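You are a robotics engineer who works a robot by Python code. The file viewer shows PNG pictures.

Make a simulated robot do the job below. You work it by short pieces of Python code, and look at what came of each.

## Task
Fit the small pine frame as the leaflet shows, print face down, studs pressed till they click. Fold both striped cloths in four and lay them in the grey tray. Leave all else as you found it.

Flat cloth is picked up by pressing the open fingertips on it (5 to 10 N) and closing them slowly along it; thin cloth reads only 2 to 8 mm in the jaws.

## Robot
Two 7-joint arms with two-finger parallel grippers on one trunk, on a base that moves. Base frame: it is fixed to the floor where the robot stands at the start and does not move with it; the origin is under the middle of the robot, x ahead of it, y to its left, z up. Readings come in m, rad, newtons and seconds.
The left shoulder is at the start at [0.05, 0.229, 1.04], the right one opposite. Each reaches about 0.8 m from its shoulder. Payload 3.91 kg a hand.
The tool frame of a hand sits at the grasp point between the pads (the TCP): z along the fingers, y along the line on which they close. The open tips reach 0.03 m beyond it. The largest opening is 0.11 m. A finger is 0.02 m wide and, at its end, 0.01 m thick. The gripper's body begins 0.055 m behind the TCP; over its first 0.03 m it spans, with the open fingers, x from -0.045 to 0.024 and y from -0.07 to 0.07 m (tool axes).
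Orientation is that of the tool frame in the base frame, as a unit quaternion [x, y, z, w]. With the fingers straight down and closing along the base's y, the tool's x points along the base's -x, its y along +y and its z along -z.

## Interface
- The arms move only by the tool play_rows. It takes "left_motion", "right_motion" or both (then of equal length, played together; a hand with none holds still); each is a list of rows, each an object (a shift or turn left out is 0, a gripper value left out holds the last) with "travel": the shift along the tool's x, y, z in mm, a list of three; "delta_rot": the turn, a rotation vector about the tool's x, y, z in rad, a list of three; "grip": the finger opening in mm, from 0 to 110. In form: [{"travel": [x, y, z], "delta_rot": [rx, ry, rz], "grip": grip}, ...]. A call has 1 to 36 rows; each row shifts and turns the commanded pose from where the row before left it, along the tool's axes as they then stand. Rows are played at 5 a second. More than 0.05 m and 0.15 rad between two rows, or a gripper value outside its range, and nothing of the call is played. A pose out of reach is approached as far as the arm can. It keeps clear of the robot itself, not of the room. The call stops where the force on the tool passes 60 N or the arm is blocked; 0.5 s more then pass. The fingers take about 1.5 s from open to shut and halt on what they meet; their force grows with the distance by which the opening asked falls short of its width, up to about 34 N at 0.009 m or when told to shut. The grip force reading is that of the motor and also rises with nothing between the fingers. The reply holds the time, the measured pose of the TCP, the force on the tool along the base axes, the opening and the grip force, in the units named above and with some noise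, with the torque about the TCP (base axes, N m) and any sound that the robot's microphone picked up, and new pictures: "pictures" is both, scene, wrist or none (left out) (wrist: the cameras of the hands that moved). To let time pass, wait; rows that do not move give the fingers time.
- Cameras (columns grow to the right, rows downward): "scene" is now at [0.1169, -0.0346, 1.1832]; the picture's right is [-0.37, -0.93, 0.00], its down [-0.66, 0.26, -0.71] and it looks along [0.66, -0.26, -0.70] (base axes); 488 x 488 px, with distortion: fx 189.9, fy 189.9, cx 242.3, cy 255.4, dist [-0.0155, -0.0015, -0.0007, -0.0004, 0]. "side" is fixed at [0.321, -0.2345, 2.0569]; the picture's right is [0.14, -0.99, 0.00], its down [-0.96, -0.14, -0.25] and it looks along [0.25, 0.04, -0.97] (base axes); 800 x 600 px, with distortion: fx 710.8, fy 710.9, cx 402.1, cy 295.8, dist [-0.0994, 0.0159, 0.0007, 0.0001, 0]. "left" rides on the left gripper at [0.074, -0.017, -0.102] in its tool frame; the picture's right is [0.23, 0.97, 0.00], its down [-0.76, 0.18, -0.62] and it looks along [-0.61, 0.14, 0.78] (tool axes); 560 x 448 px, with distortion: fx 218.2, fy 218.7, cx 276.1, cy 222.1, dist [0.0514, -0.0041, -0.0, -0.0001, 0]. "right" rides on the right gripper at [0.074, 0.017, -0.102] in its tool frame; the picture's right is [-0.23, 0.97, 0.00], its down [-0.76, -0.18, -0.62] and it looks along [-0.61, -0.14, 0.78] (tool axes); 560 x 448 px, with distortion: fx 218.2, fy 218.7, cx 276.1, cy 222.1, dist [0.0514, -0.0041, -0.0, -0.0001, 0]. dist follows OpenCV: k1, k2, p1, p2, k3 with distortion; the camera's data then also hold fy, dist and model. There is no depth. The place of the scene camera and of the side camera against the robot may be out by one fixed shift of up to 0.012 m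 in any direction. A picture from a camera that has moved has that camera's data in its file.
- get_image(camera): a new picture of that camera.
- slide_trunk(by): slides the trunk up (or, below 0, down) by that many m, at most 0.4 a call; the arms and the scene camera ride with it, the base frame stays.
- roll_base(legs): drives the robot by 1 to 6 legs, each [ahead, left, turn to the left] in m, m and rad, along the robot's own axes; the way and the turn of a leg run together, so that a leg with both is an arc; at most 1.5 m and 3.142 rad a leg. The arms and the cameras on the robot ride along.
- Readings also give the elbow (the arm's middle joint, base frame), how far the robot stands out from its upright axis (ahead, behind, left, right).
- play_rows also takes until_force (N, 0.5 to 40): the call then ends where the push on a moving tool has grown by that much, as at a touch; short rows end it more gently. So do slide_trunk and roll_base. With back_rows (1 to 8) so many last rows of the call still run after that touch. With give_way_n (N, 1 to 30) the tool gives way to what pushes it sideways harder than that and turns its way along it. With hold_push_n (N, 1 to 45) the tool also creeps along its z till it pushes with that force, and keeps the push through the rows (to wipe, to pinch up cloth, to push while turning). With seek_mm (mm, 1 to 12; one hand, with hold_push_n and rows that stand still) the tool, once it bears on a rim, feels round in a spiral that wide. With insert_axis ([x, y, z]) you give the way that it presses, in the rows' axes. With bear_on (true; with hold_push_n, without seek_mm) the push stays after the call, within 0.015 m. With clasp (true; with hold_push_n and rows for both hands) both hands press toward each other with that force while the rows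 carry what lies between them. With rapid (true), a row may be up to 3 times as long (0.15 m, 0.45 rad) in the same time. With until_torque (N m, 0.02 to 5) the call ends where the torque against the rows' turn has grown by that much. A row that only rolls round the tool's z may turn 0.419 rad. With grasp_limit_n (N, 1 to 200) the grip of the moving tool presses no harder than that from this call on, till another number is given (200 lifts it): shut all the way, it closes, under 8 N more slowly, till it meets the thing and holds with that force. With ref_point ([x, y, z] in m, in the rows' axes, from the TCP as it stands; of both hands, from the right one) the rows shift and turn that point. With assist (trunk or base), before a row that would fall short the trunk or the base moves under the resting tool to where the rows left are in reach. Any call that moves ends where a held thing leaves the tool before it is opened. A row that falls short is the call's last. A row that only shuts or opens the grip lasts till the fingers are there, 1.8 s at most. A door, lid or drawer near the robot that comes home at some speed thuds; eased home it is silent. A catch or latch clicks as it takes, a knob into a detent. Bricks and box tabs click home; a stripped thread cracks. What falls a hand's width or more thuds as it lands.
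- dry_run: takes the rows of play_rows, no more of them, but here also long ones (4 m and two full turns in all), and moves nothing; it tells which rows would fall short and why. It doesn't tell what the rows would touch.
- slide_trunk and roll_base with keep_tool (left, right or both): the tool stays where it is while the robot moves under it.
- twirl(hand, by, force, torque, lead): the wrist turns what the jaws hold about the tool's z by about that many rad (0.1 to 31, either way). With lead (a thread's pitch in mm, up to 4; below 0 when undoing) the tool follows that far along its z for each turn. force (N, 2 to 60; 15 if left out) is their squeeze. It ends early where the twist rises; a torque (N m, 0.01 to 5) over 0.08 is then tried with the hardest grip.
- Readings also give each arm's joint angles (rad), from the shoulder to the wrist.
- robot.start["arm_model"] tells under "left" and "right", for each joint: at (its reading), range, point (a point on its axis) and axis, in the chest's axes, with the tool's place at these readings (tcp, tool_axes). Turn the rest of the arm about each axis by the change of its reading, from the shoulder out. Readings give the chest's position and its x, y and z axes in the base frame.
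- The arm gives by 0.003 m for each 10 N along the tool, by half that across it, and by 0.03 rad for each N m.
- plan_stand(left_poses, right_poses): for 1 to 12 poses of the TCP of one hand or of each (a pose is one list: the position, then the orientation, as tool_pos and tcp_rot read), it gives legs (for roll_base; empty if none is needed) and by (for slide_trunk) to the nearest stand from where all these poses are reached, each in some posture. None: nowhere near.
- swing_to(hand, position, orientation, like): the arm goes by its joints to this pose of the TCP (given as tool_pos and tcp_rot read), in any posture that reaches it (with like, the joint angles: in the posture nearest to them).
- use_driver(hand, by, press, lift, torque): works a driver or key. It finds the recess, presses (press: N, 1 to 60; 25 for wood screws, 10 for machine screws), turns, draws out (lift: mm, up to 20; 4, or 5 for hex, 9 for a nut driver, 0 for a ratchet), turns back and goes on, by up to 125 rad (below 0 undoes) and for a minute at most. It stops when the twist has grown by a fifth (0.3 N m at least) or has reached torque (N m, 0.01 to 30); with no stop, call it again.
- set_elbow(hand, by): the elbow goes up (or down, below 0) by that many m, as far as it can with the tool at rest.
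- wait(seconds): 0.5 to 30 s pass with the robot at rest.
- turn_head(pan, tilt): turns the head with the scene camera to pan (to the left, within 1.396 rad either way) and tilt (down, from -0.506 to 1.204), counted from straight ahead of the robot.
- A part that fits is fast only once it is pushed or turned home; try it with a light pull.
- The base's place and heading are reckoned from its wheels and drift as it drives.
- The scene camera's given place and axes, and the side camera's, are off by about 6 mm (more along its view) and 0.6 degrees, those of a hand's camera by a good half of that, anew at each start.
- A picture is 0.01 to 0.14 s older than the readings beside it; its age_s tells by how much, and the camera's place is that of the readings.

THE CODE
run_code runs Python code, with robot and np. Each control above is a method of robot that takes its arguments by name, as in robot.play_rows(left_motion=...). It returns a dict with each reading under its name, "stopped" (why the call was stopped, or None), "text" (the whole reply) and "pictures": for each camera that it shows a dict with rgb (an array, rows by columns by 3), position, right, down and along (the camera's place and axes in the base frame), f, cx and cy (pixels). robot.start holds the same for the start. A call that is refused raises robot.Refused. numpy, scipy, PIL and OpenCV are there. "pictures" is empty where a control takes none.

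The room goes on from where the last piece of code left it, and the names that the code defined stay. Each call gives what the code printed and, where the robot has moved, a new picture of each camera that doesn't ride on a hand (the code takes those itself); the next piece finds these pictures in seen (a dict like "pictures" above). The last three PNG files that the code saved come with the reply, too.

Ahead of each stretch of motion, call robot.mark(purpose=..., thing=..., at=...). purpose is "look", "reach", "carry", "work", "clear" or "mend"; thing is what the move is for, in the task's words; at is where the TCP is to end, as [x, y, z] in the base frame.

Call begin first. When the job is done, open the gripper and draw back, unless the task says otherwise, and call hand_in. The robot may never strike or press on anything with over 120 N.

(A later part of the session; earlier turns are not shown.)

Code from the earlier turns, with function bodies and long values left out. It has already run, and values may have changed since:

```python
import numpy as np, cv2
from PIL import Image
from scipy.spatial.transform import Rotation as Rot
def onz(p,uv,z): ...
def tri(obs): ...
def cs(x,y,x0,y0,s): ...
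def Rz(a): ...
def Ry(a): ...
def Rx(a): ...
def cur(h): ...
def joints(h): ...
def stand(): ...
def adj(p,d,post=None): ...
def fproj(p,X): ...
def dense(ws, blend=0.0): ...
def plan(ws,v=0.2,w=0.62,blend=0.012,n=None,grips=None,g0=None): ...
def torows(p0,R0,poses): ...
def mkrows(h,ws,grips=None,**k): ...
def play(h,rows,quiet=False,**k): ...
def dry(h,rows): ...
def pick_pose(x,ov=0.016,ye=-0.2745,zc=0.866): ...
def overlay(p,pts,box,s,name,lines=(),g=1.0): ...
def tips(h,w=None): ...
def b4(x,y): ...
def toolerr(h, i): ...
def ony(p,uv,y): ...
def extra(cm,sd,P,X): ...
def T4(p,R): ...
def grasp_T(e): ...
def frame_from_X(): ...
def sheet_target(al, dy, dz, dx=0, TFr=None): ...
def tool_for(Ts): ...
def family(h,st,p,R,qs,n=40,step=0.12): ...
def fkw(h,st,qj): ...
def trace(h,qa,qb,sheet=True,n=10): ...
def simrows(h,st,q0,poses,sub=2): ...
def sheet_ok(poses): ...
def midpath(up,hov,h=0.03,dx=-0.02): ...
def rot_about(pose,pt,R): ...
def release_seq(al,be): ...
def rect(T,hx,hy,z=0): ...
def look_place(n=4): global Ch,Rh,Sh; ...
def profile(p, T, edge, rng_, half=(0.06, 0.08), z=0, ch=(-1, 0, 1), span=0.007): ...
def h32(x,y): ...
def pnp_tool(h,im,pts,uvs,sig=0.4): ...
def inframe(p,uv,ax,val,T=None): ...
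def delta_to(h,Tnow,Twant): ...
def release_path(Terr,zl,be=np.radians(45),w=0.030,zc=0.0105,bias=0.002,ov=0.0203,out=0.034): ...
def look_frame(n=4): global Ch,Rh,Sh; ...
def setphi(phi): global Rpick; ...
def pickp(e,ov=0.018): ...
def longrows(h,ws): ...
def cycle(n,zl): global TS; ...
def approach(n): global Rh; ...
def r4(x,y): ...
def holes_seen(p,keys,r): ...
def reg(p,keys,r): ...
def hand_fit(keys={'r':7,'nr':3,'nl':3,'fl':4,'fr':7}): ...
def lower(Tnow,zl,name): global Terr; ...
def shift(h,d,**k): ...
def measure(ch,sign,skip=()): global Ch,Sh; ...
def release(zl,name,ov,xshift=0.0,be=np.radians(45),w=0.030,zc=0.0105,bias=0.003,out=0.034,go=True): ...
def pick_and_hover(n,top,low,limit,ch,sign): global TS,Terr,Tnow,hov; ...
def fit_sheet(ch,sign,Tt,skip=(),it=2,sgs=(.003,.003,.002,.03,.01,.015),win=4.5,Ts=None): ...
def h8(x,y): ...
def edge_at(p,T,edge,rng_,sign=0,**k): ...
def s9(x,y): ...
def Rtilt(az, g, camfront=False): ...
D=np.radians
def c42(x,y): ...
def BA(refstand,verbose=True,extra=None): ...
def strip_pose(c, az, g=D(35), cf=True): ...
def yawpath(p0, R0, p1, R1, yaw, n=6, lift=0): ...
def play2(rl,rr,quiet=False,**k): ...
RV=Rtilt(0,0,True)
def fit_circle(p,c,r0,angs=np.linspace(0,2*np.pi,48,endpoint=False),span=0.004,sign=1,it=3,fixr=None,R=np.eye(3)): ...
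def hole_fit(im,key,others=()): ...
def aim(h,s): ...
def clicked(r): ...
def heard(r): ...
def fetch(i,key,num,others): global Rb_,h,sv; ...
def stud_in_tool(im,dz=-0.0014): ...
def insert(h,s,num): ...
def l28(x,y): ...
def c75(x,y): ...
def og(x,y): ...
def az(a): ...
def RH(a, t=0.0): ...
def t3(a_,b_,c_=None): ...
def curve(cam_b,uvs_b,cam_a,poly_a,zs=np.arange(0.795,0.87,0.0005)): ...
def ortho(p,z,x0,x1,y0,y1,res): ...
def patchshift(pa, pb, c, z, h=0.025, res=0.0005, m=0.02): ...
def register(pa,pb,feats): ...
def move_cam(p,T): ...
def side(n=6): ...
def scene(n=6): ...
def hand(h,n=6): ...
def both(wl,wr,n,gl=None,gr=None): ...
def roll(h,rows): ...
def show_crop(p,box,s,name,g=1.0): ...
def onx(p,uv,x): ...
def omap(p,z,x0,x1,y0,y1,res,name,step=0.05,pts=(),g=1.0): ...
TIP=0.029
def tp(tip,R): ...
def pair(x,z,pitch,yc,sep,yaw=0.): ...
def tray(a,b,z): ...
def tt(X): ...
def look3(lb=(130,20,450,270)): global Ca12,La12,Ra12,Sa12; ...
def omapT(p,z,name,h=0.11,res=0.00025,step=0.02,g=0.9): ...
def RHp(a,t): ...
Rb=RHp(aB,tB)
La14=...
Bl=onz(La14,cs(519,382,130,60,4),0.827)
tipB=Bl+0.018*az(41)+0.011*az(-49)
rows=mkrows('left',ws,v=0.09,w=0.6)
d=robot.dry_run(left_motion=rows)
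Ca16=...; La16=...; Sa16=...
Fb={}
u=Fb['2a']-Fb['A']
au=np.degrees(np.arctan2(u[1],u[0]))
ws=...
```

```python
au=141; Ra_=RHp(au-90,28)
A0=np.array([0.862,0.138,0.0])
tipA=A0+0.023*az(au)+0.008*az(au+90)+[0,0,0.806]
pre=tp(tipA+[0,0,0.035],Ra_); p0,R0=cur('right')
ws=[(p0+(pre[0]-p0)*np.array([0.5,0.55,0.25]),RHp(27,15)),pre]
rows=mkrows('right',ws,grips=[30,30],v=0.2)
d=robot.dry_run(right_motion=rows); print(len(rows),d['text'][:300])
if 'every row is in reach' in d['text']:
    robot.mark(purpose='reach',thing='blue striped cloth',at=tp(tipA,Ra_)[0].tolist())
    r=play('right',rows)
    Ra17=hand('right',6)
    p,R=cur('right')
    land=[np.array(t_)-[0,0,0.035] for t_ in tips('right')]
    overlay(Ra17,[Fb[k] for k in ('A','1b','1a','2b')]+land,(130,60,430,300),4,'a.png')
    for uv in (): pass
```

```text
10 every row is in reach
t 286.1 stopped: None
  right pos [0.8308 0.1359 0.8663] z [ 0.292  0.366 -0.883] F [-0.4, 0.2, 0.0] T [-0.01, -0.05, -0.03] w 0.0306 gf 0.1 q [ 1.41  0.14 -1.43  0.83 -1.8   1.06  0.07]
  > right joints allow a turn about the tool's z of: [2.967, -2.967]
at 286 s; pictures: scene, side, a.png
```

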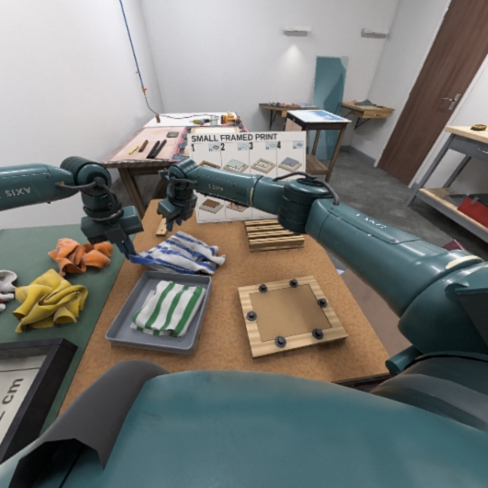

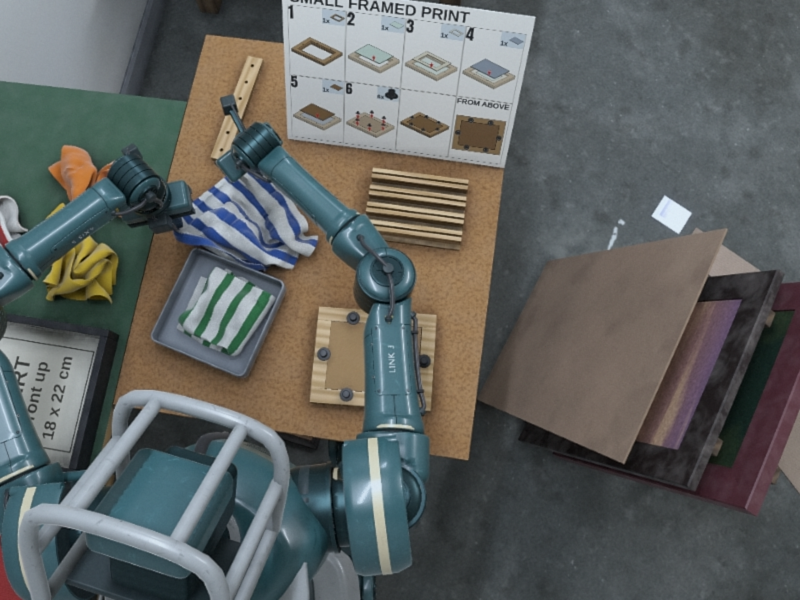

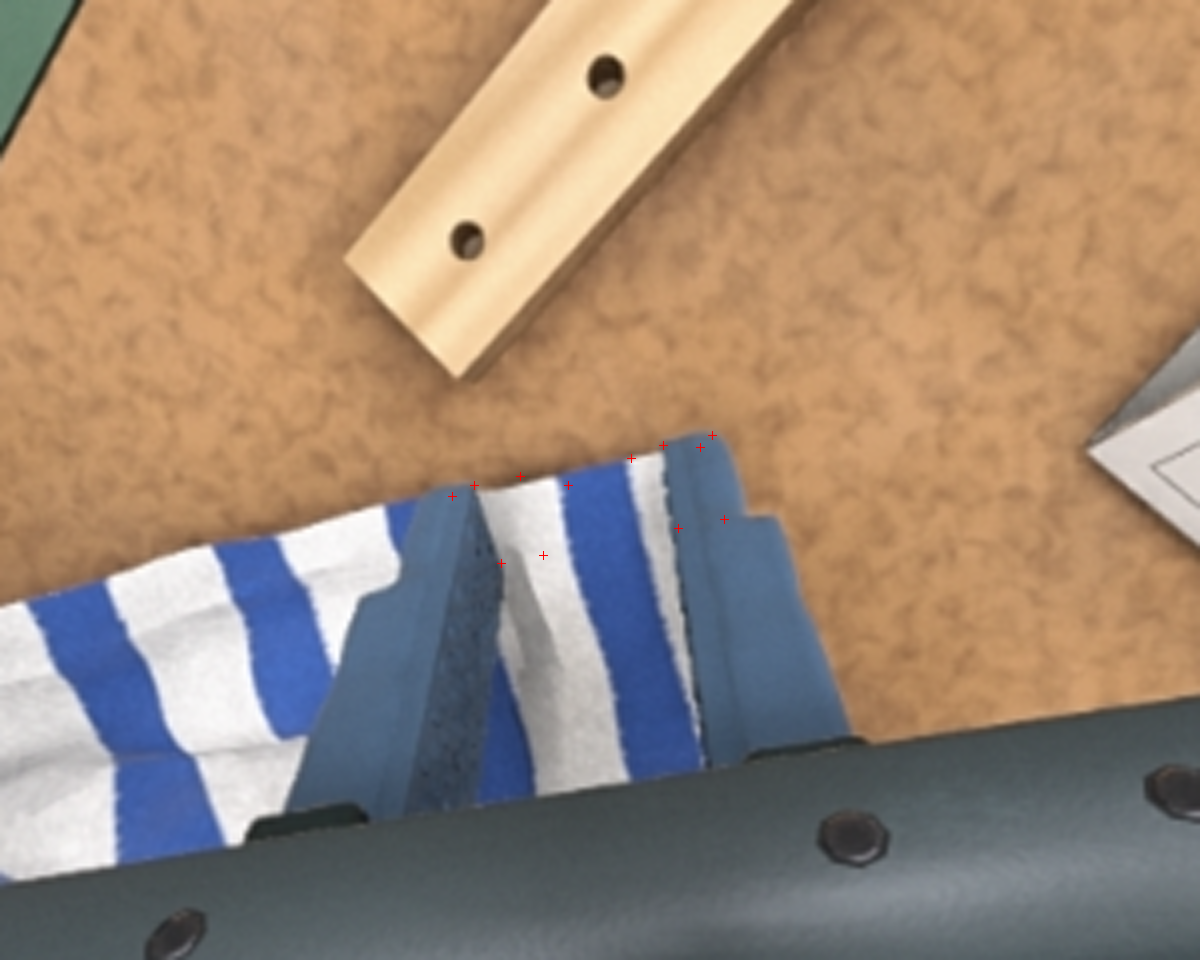

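```python
r=play('right',mkrows('right',[tp(tipA+[0,0,0.007],Ra_)],v=0.07),quiet=True)
p,R=cur('right'); dn=(R.T@np.array([0,0,-2.0])).tolist()
r=play('right',[{'travel':dn} for _ in range(7)],until_force=4)
robot.mark(purpose='work',thing='blue striped cloth',at=cur('right')[0].tolist())
r=play('right',[{},{},{},{}],hold_push_n=6)
F_=np.array(r['right_force']); T_=np.array(r['right_ft_torque']); p,R=cur('right'); print('tool F',np.round(R.T@F_,1),'tool T',np.round(R.T@T_,3))
Rx_=hand('right',4); show_crop(Rx_,(130,60,430,300),4,'a.png')
```

```text
t 289.2 stopped: stopped in row 7 (right hand): the force on the tool changed by as much as was asked; the commanded pose now lies on the row's line, as far along as the tool got
  right pos [0.8304 0.135  0.8295] z [ 0.297  0.367 -0.882] F [-0.6, -0.1, 0.5] T [0.03, -0.05, 0.0] w 0.0306 gf 0.1 q [ 1.35  0.12 -1.45  0.8  -1.82  1.    0.05]
  > right joints allow a turn about the tool's z of: [2.967, -2.967]
  > stopped in row 7 (right hand): the force on the tool changed by as much as was asked; the commanded pose now lies on the row's line, as far along as the tool got
t 290.1 stopped: None
  right pos [0.831  0.1362 0.829 ] z [ 0.299  0.367 -0.881] F [-1.3, -1.8, 5.7] T [-0.03, -0.13, -0.03] w 0.0306 gf 0.5 q [ 1.35  0.12 -1.45  0.78 -1.82  0.99  0.04]
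  > right joints allow a turn about the tool's z of: [2.967, -2.967]
tool F [ 0.7  0.1 -6.1] tool T [-0.12   0.058 -0.03 ]
at 290 s; pictures: scene, side, a.png
```

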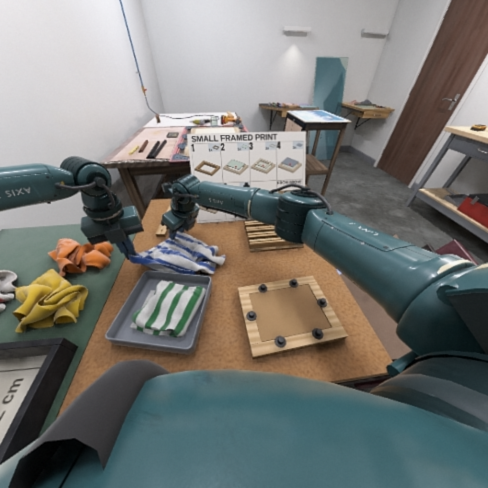

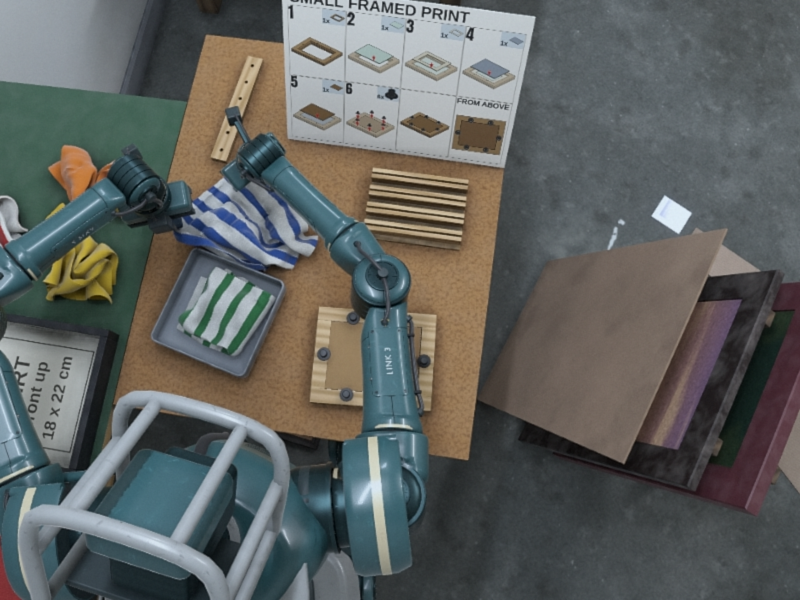

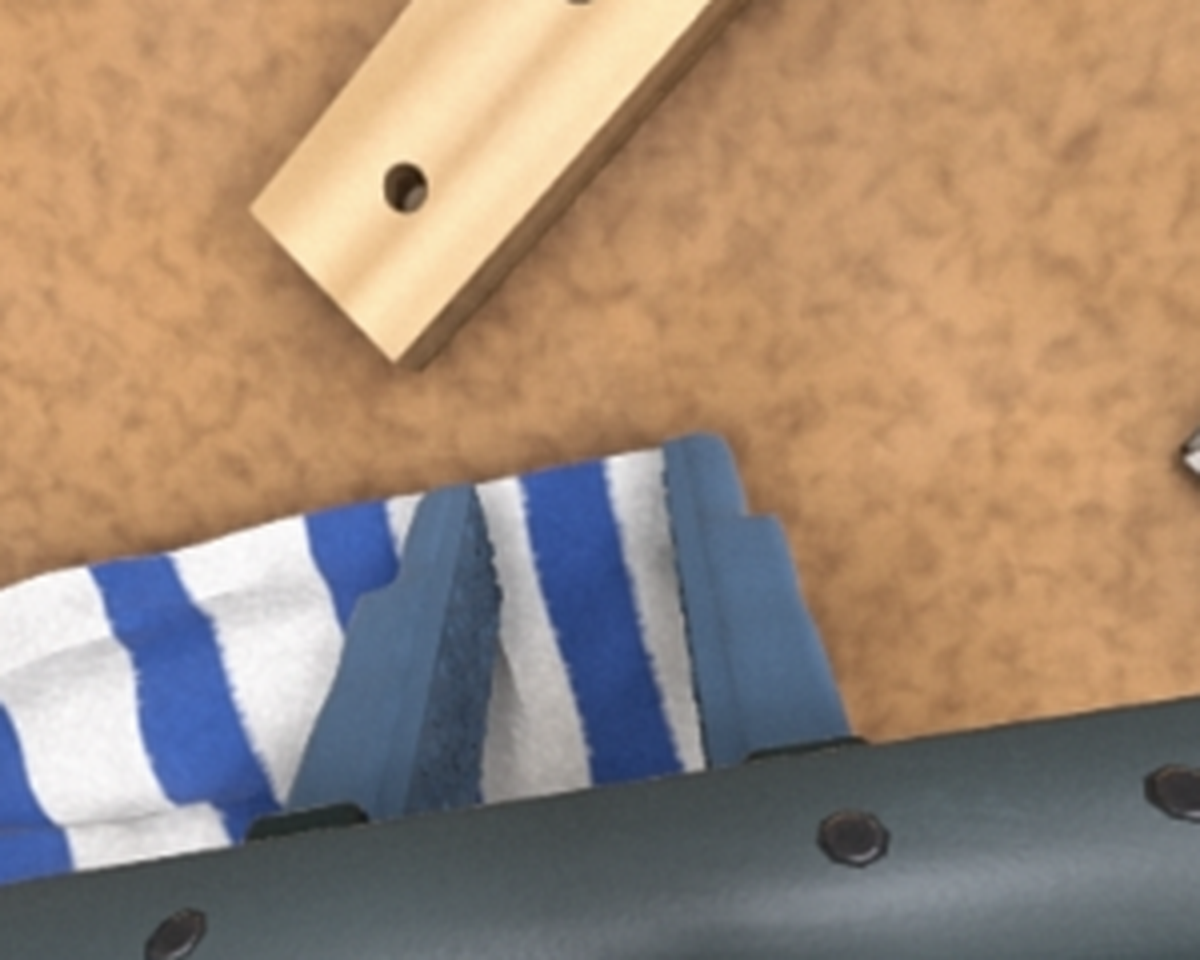

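```python
r=play('right',[{'grip':g} for g in (25,20,15)]+[{'grip':0},{},{}],hold_push_n=6)
Rx_=hand('right',4); show_crop(Rx_,(130,60,430,300),4,'a.png')
Lx=hand('left',4); show_crop(Lx,(160,0,560,300),3,'b.png')
print([np.round(cur(h)[0]+TIP*cur(h)[1][:,2],4) for h in ('left','right')])
```

```text
t 292.5 stopped: None
  right pos [0.8313 0.1386 0.8292] z [ 0.295  0.367 -0.882] F [-2.3, -0.4, 6.6] T [0.09, -0.04, 0.02] w 0.0025 gf 33.3 q [ 1.35  0.1  -1.44  0.76 -1.81  0.99  0.03]
  > right joints allow a turn about the tool's z of: [2.967, -2.967]
[array([0.6885, 0.2376, 0.8621]), array([0.8399, 0.1492, 0.8036])]
at 293 s; pictures: scene, side, a.png, b.png
```

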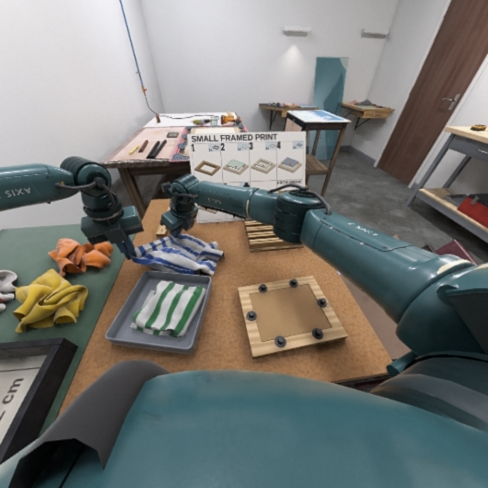

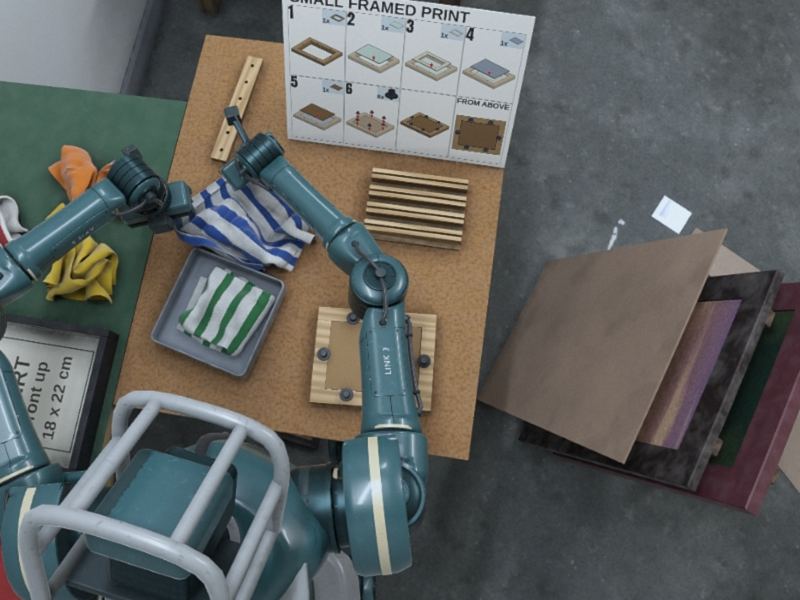

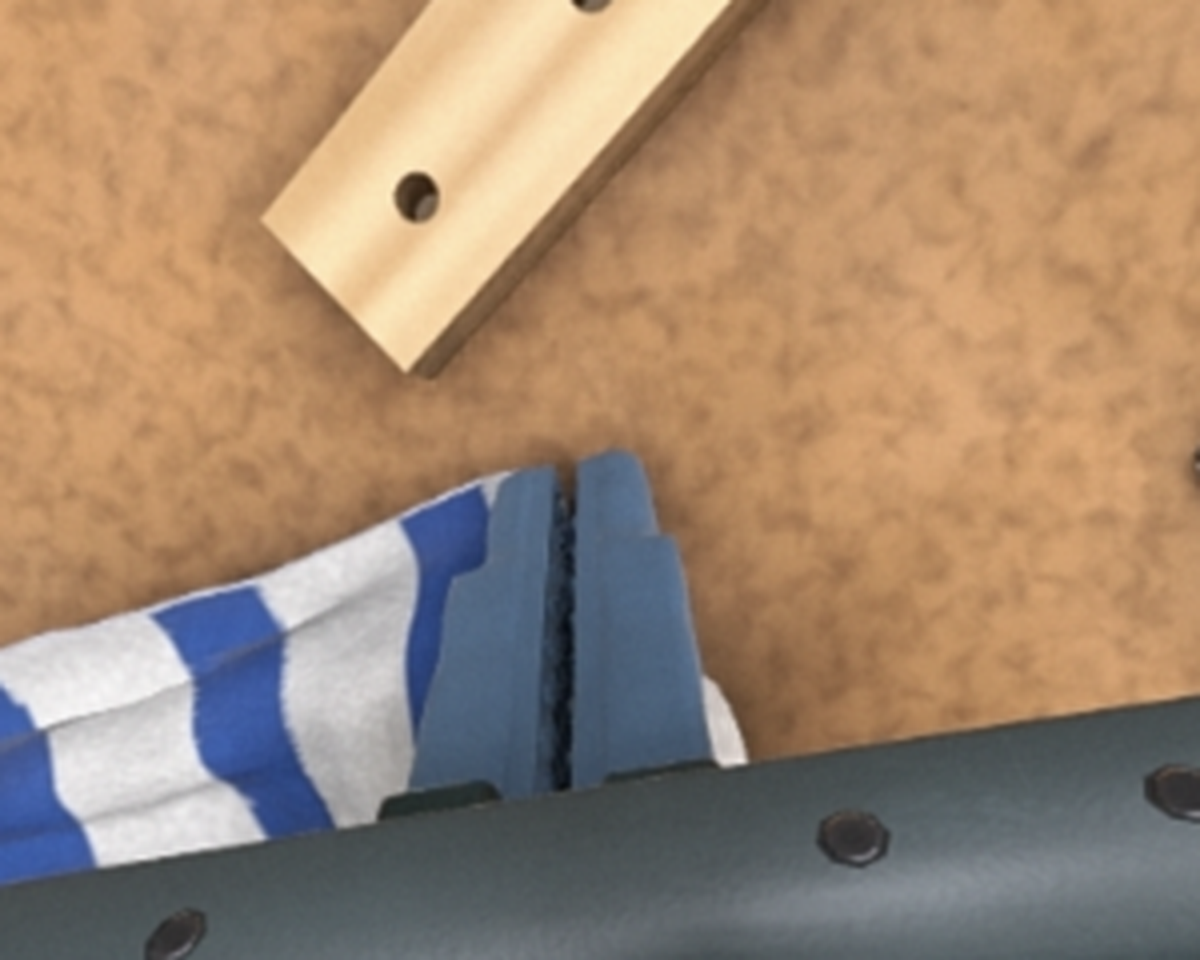

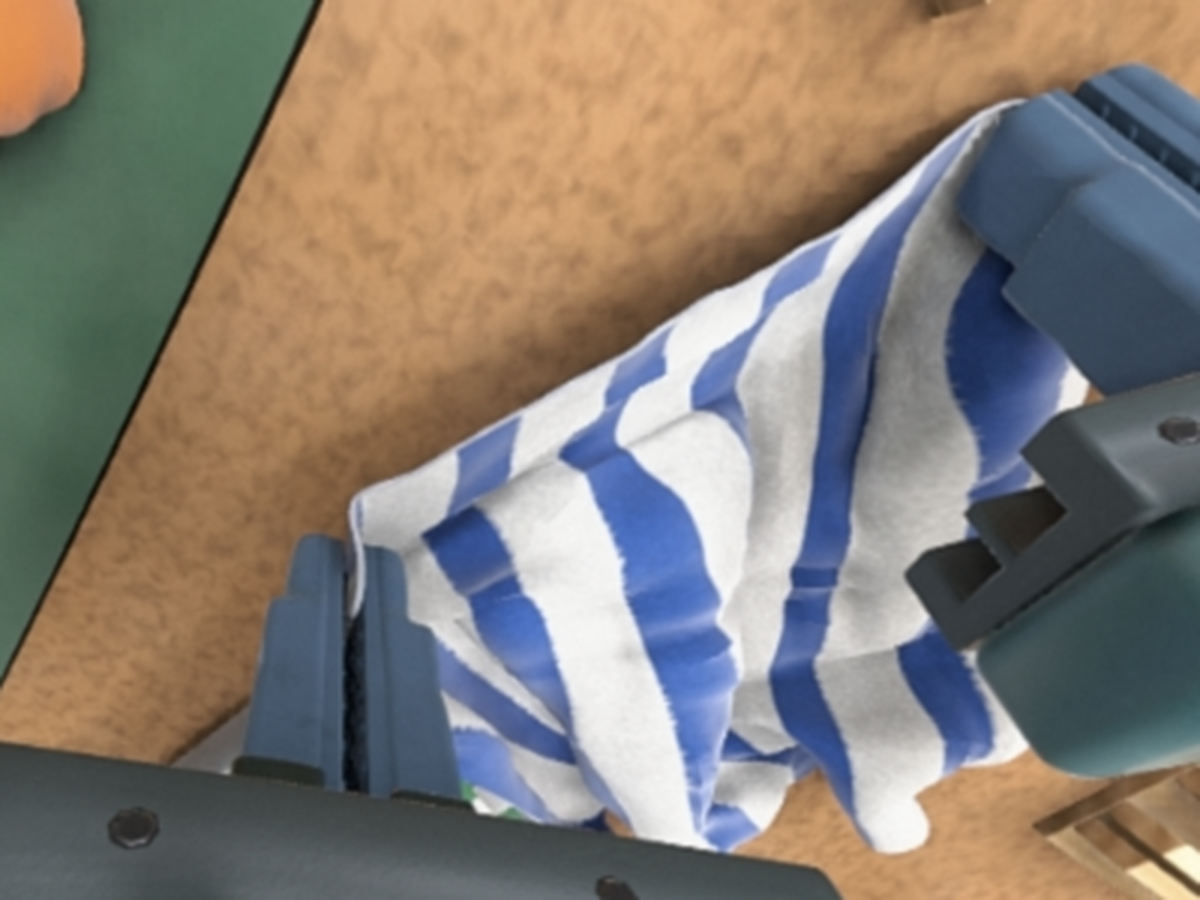

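```python
SEP=0.183; YC=0.157
def pairB(x,z,pitch,yc,sep=None,yaw=0.,dz=0.,al=-18,ar=0,dp=12):
    sep=SEP if sep is None else sep
    e=az(yaw+90)*np.sqrt(sep**2-dz**2)+[0,0,dz]; c=np.array([x,yc,z])
    return tp(c+e/2,Rz(D(yaw))@Ry(-D(pitch))@Rz(D(al))@RV),tp(c-e/2,Rz(D(yaw))@Ry(-D(pitch+dp))@Rz(D(ar))@RV)
W=[pairB(0.766,0.872,4,0.190,0.182,yaw=52,dz=0.03,al=-30,dp=24),pairB(0.772,0.95,12,0.178,0.181,yaw=30,dz=0.0,al=-22,dp=20),pairB(0.795,1.035,30,0.165,0.182,yaw=8,dp=16),pairB(0.84,1.062,45,YC),pairB(0.878,1.055,54,YC)]
rl,rr=both([w[0] for w in W],[w[1] for w in W],22)
def seps(rl,rr): return np.array([np.linalg.norm((a[0]+0.029*a[1][:,2])-(b[0]+0.029*b[1][:,2])) for a,b in zip(roll('left',rl),roll('right',rr))])
print(np.round(seps(rl,rr),3))
# equal timing per waypoint keeps the hands in step
def both2(W,ns):
    out=[]
    for i,h in enumerate(('left','right')):
        p0,R0=cur(h); P=[(p0,R0)]+[w[i] for w in W]
        tipsP=np.array([p+TIP*R[:,2] for p,R in P]); tk=np.r_[0,np.cumsum(ns)]
        from scipy.interpolate import PchipInterpolator
        from scipy.spatial.transform import Slerp
        f=PchipInterpolator(tk,tipsP); sl=Slerp(tk,Rot.from_matrix([R for _,R in P]))
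        poses=[]
        for t in range(1,tk[-1]+1):
            R=sl([t]).as_matrix()[0]; poses.append((f(t)-TIP*R[:,2],R,None))
        out.append(torows(p0,R0,poses))
    return out
rl,rr=both2(W,[4,5,6,4,3])
print(np.round(seps(rl,rr),3)); print(rl[0],max(np.linalg.norm(r_['delta_rot']) for r_ in rl+rr),max(np.linalg.norm(r_['travel']) for r_ in rl+rr))
d=robot.dry_run(left_motion=rl,right_motion=rr); print(d['text'][:500])
```

```text
[0.185 0.184 0.183 0.18  0.178 0.177 0.176 0.175 0.175 0.174 0.174 0.175 0.176 0.177 0.178 0.179 0.181 0.182 0.183 0.183 0.183 0.183]
[0.184 0.183 0.182 0.182 0.181 0.181 0.18  0.181 0.181 0.181 0.181 0.181 0.181 0.181 0.182 0.183 0.183 0.183 0.183 0.183 0.183 0.183]
{'travel': [1.414664083781492, -1.246816474709679, -4.161027220071314], 'delta_rot': [0.00782840836286819, 0.0012172458447937161, 0.0013512268218996053]} 0.07803811268266916 21.88959420844911
every row is in reach
at 293 s; pictures: scene, side
```

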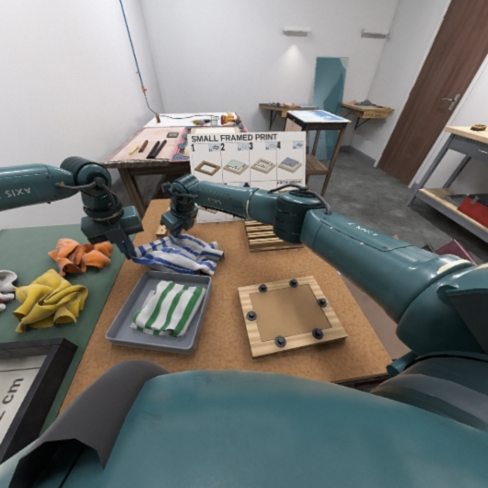

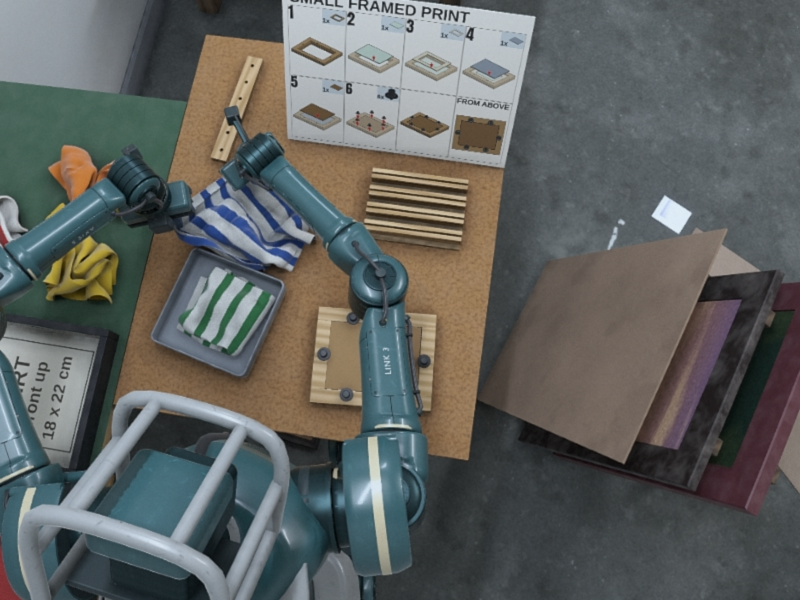

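```python
robot.mark(purpose='work',thing='blue striped cloth',at=W[-1][1][0].tolist())
r=play2(rl,rr)
Ca18=scene(10); Sa18=side(6); La18=hand('left',4); Ra18=hand('right',4)
show_crop(Ca18,(90,125,250,275),7,'a.png',0.7)
show_crop(Sa18,(140,60,330,200),7,'b.png',0.7)
Image.fromarray(np.hstack([La18['rgb'],Ra18['rgb']]).astype(np.uint8)).save('c.png')
```

```text
t 297.4 stopped: None
  left pos [0.855  0.2479 1.0717] z [ 0.808  0.004 -0.589] F [-0.2, -0.4, 3.2] T [-0.01, 0.34, 0.05] w 0.0025 gf 33.6 q [ 1.87  0.3  -1.82  1.07 -1.8   0.77  0.39]
  right pos [0.8513 0.0648 1.0624] z [ 0.916 -0.002 -0.401] F [-0.2, 0.3, -1.2] T [0.0, -0.14, 0.05] w 0.0023 gf 32.5 q [ 1.69  0.32 -1.6   1.41 -2.6   1.38  1.45]
  > left joints allow a turn about the tool's z of: [3.316, -2.793]
  > right joints allow a turn about the tool's z of: [1.745, -4.887]
  elbows [0.4249, 0.3651, 1.1771] [0.592, -0.2231, 1.1279] chest z 1.0927
at 300 s; pictures: scene, side, a.png, b.png, c.png
```

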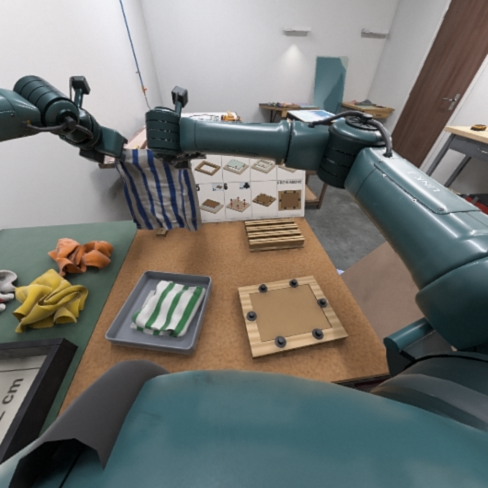

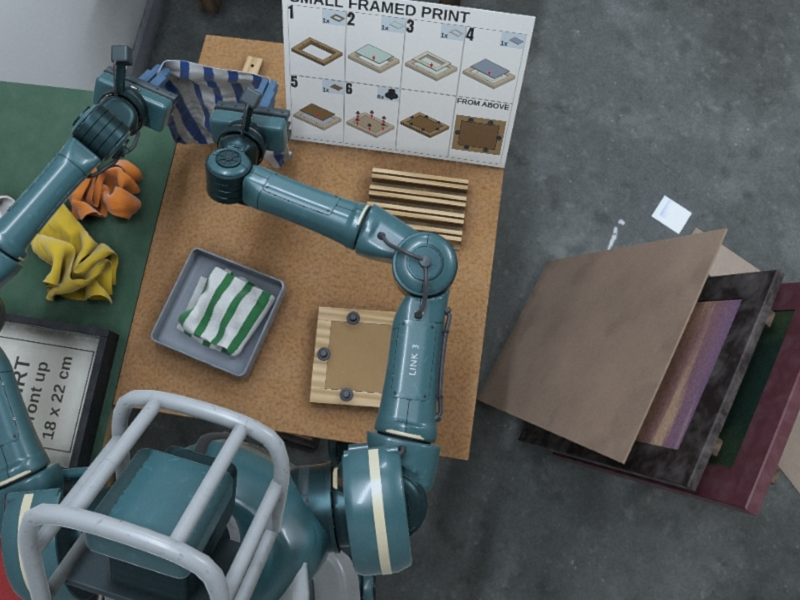

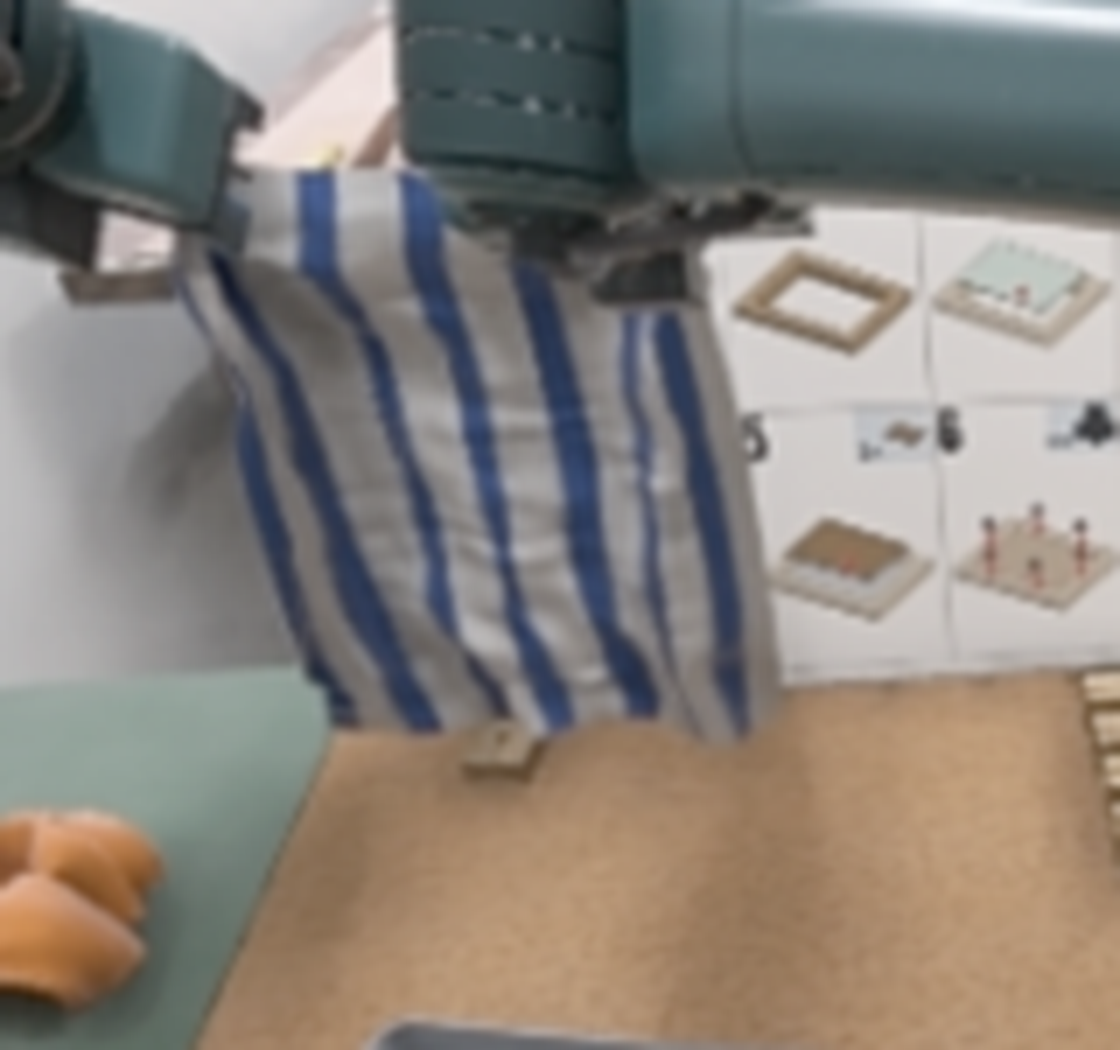

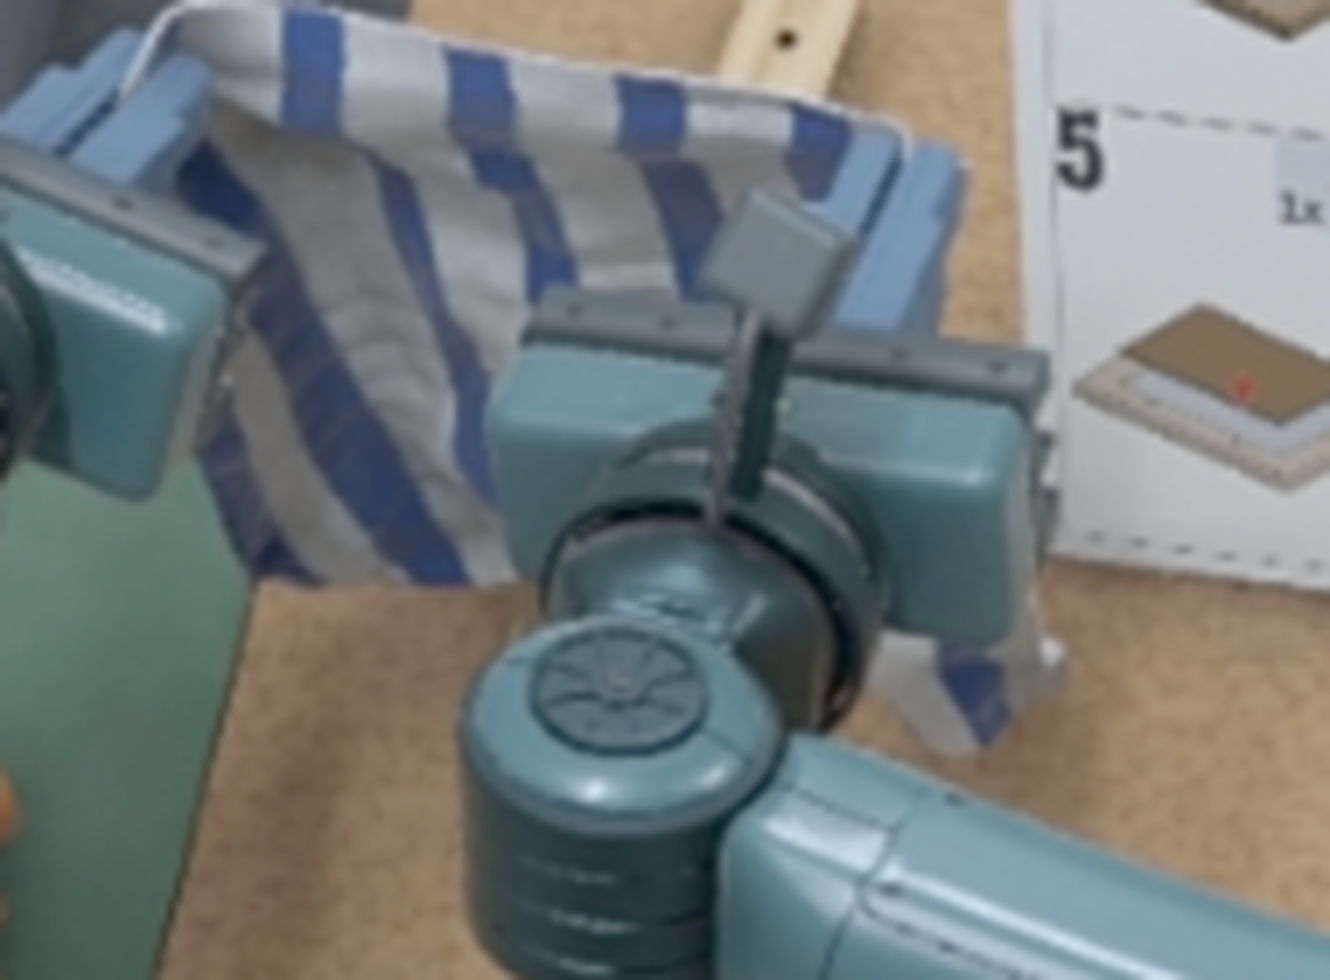

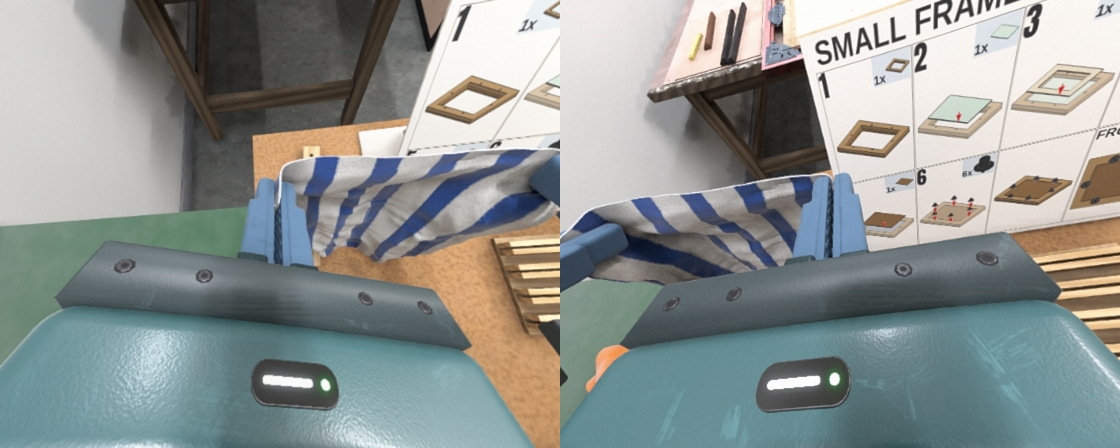

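```python
for n,c_,s_ in [('s1',(745,735),(988,745)),('s6',(425,730),(440,585)),('s7',(345,725),(300,583))]:
    p,e=tri([(Ca18,cs(*c_,90,125,7)),(Sa18,cs(*s_,140,60,7))]); print(n,np.round(p,4),np.round(e,1))
for uv in [(640,718),(555,733),(505,715)]:
    print(uv,[np.round(onx(Ca18,cs(*uv,90,125,7),x),3) for x in (0.85,0.865,0.88)])
```

```text
s1 [0.8423 0.0754 0.8202] [0.5 0.5]
s6 [0.87   0.2363 0.8163] [0.2 0.2]
s7 [0.8593 0.2686 0.83  ] [1.2 1.2]
(640, 718) [array([0.85 , 0.125, 0.829]), array([0.865, 0.129, 0.818]), array([0.88 , 0.133, 0.808])]
(555, 733) [array([0.85 , 0.167, 0.823]), array([0.865, 0.172, 0.813]), array([0.88 , 0.177, 0.802])]
(505, 715) [array([0.85 , 0.188, 0.836]), array([0.865, 0.193, 0.826]), array([0.88 , 0.199, 0.815])]
at 300 s; pictures: none, as the robot has not moved
```

```python
W=[pairB(0.855,1.036,48,YC),pairB(0.80,1.011,35,YC),pairB(0.755,0.972,18,YC),pairB(0.73,0.93,4,YC)]
rl,rr=both2(W,[2,4,4,4])
robot.mark(purpose='work',thing='blue striped cloth',at=W[-1][1][0].tolist())
r=play2(rl,rr)
Ca9=scene(10); La9=hand('left',6); Ra9=hand('right',6)
show_crop(Ca9,(90,170,250,310),7,'a.png',0.7)
show_crop(La9,(130,0,560,280),3,'b.png',0.9)
show_crop(Ra9,(0,40,430,320),3,'c.png',0.9)
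```

```text
t 303.6 stopped: None
  left pos [0.7279 0.2487 0.9583] z [ 0.069  0.001 -0.998] F [0.5, 0.1, 1.2] T [0.0, 0.07, 0.03] w 0.0025 gf 33.6 q [ 1.79  0.27 -1.82  1.01 -1.33  1.47  0.13]
  right pos [0.7217 0.0662 0.9587] z [ 0.271  0.006 -0.962] F [-0.5, 0.1, -0.5] T [0.02, -0.09, 0.05] w 0.0023 gf 31.8 q [ 1.55  0.32 -1.38  1.44 -1.89  1.68  1.34]
  > left joints allow a turn about the tool's z of: [3.142, -2.967]
  > right joints allow a turn about the tool's z of: [1.745, -4.363]
  elbows [0.435, 0.359, 1.1542] [0.594, -0.2211, 1.0901] chest z 1.0931
at 304 s; pictures: scene, side, a.png, b.png, c.png
```

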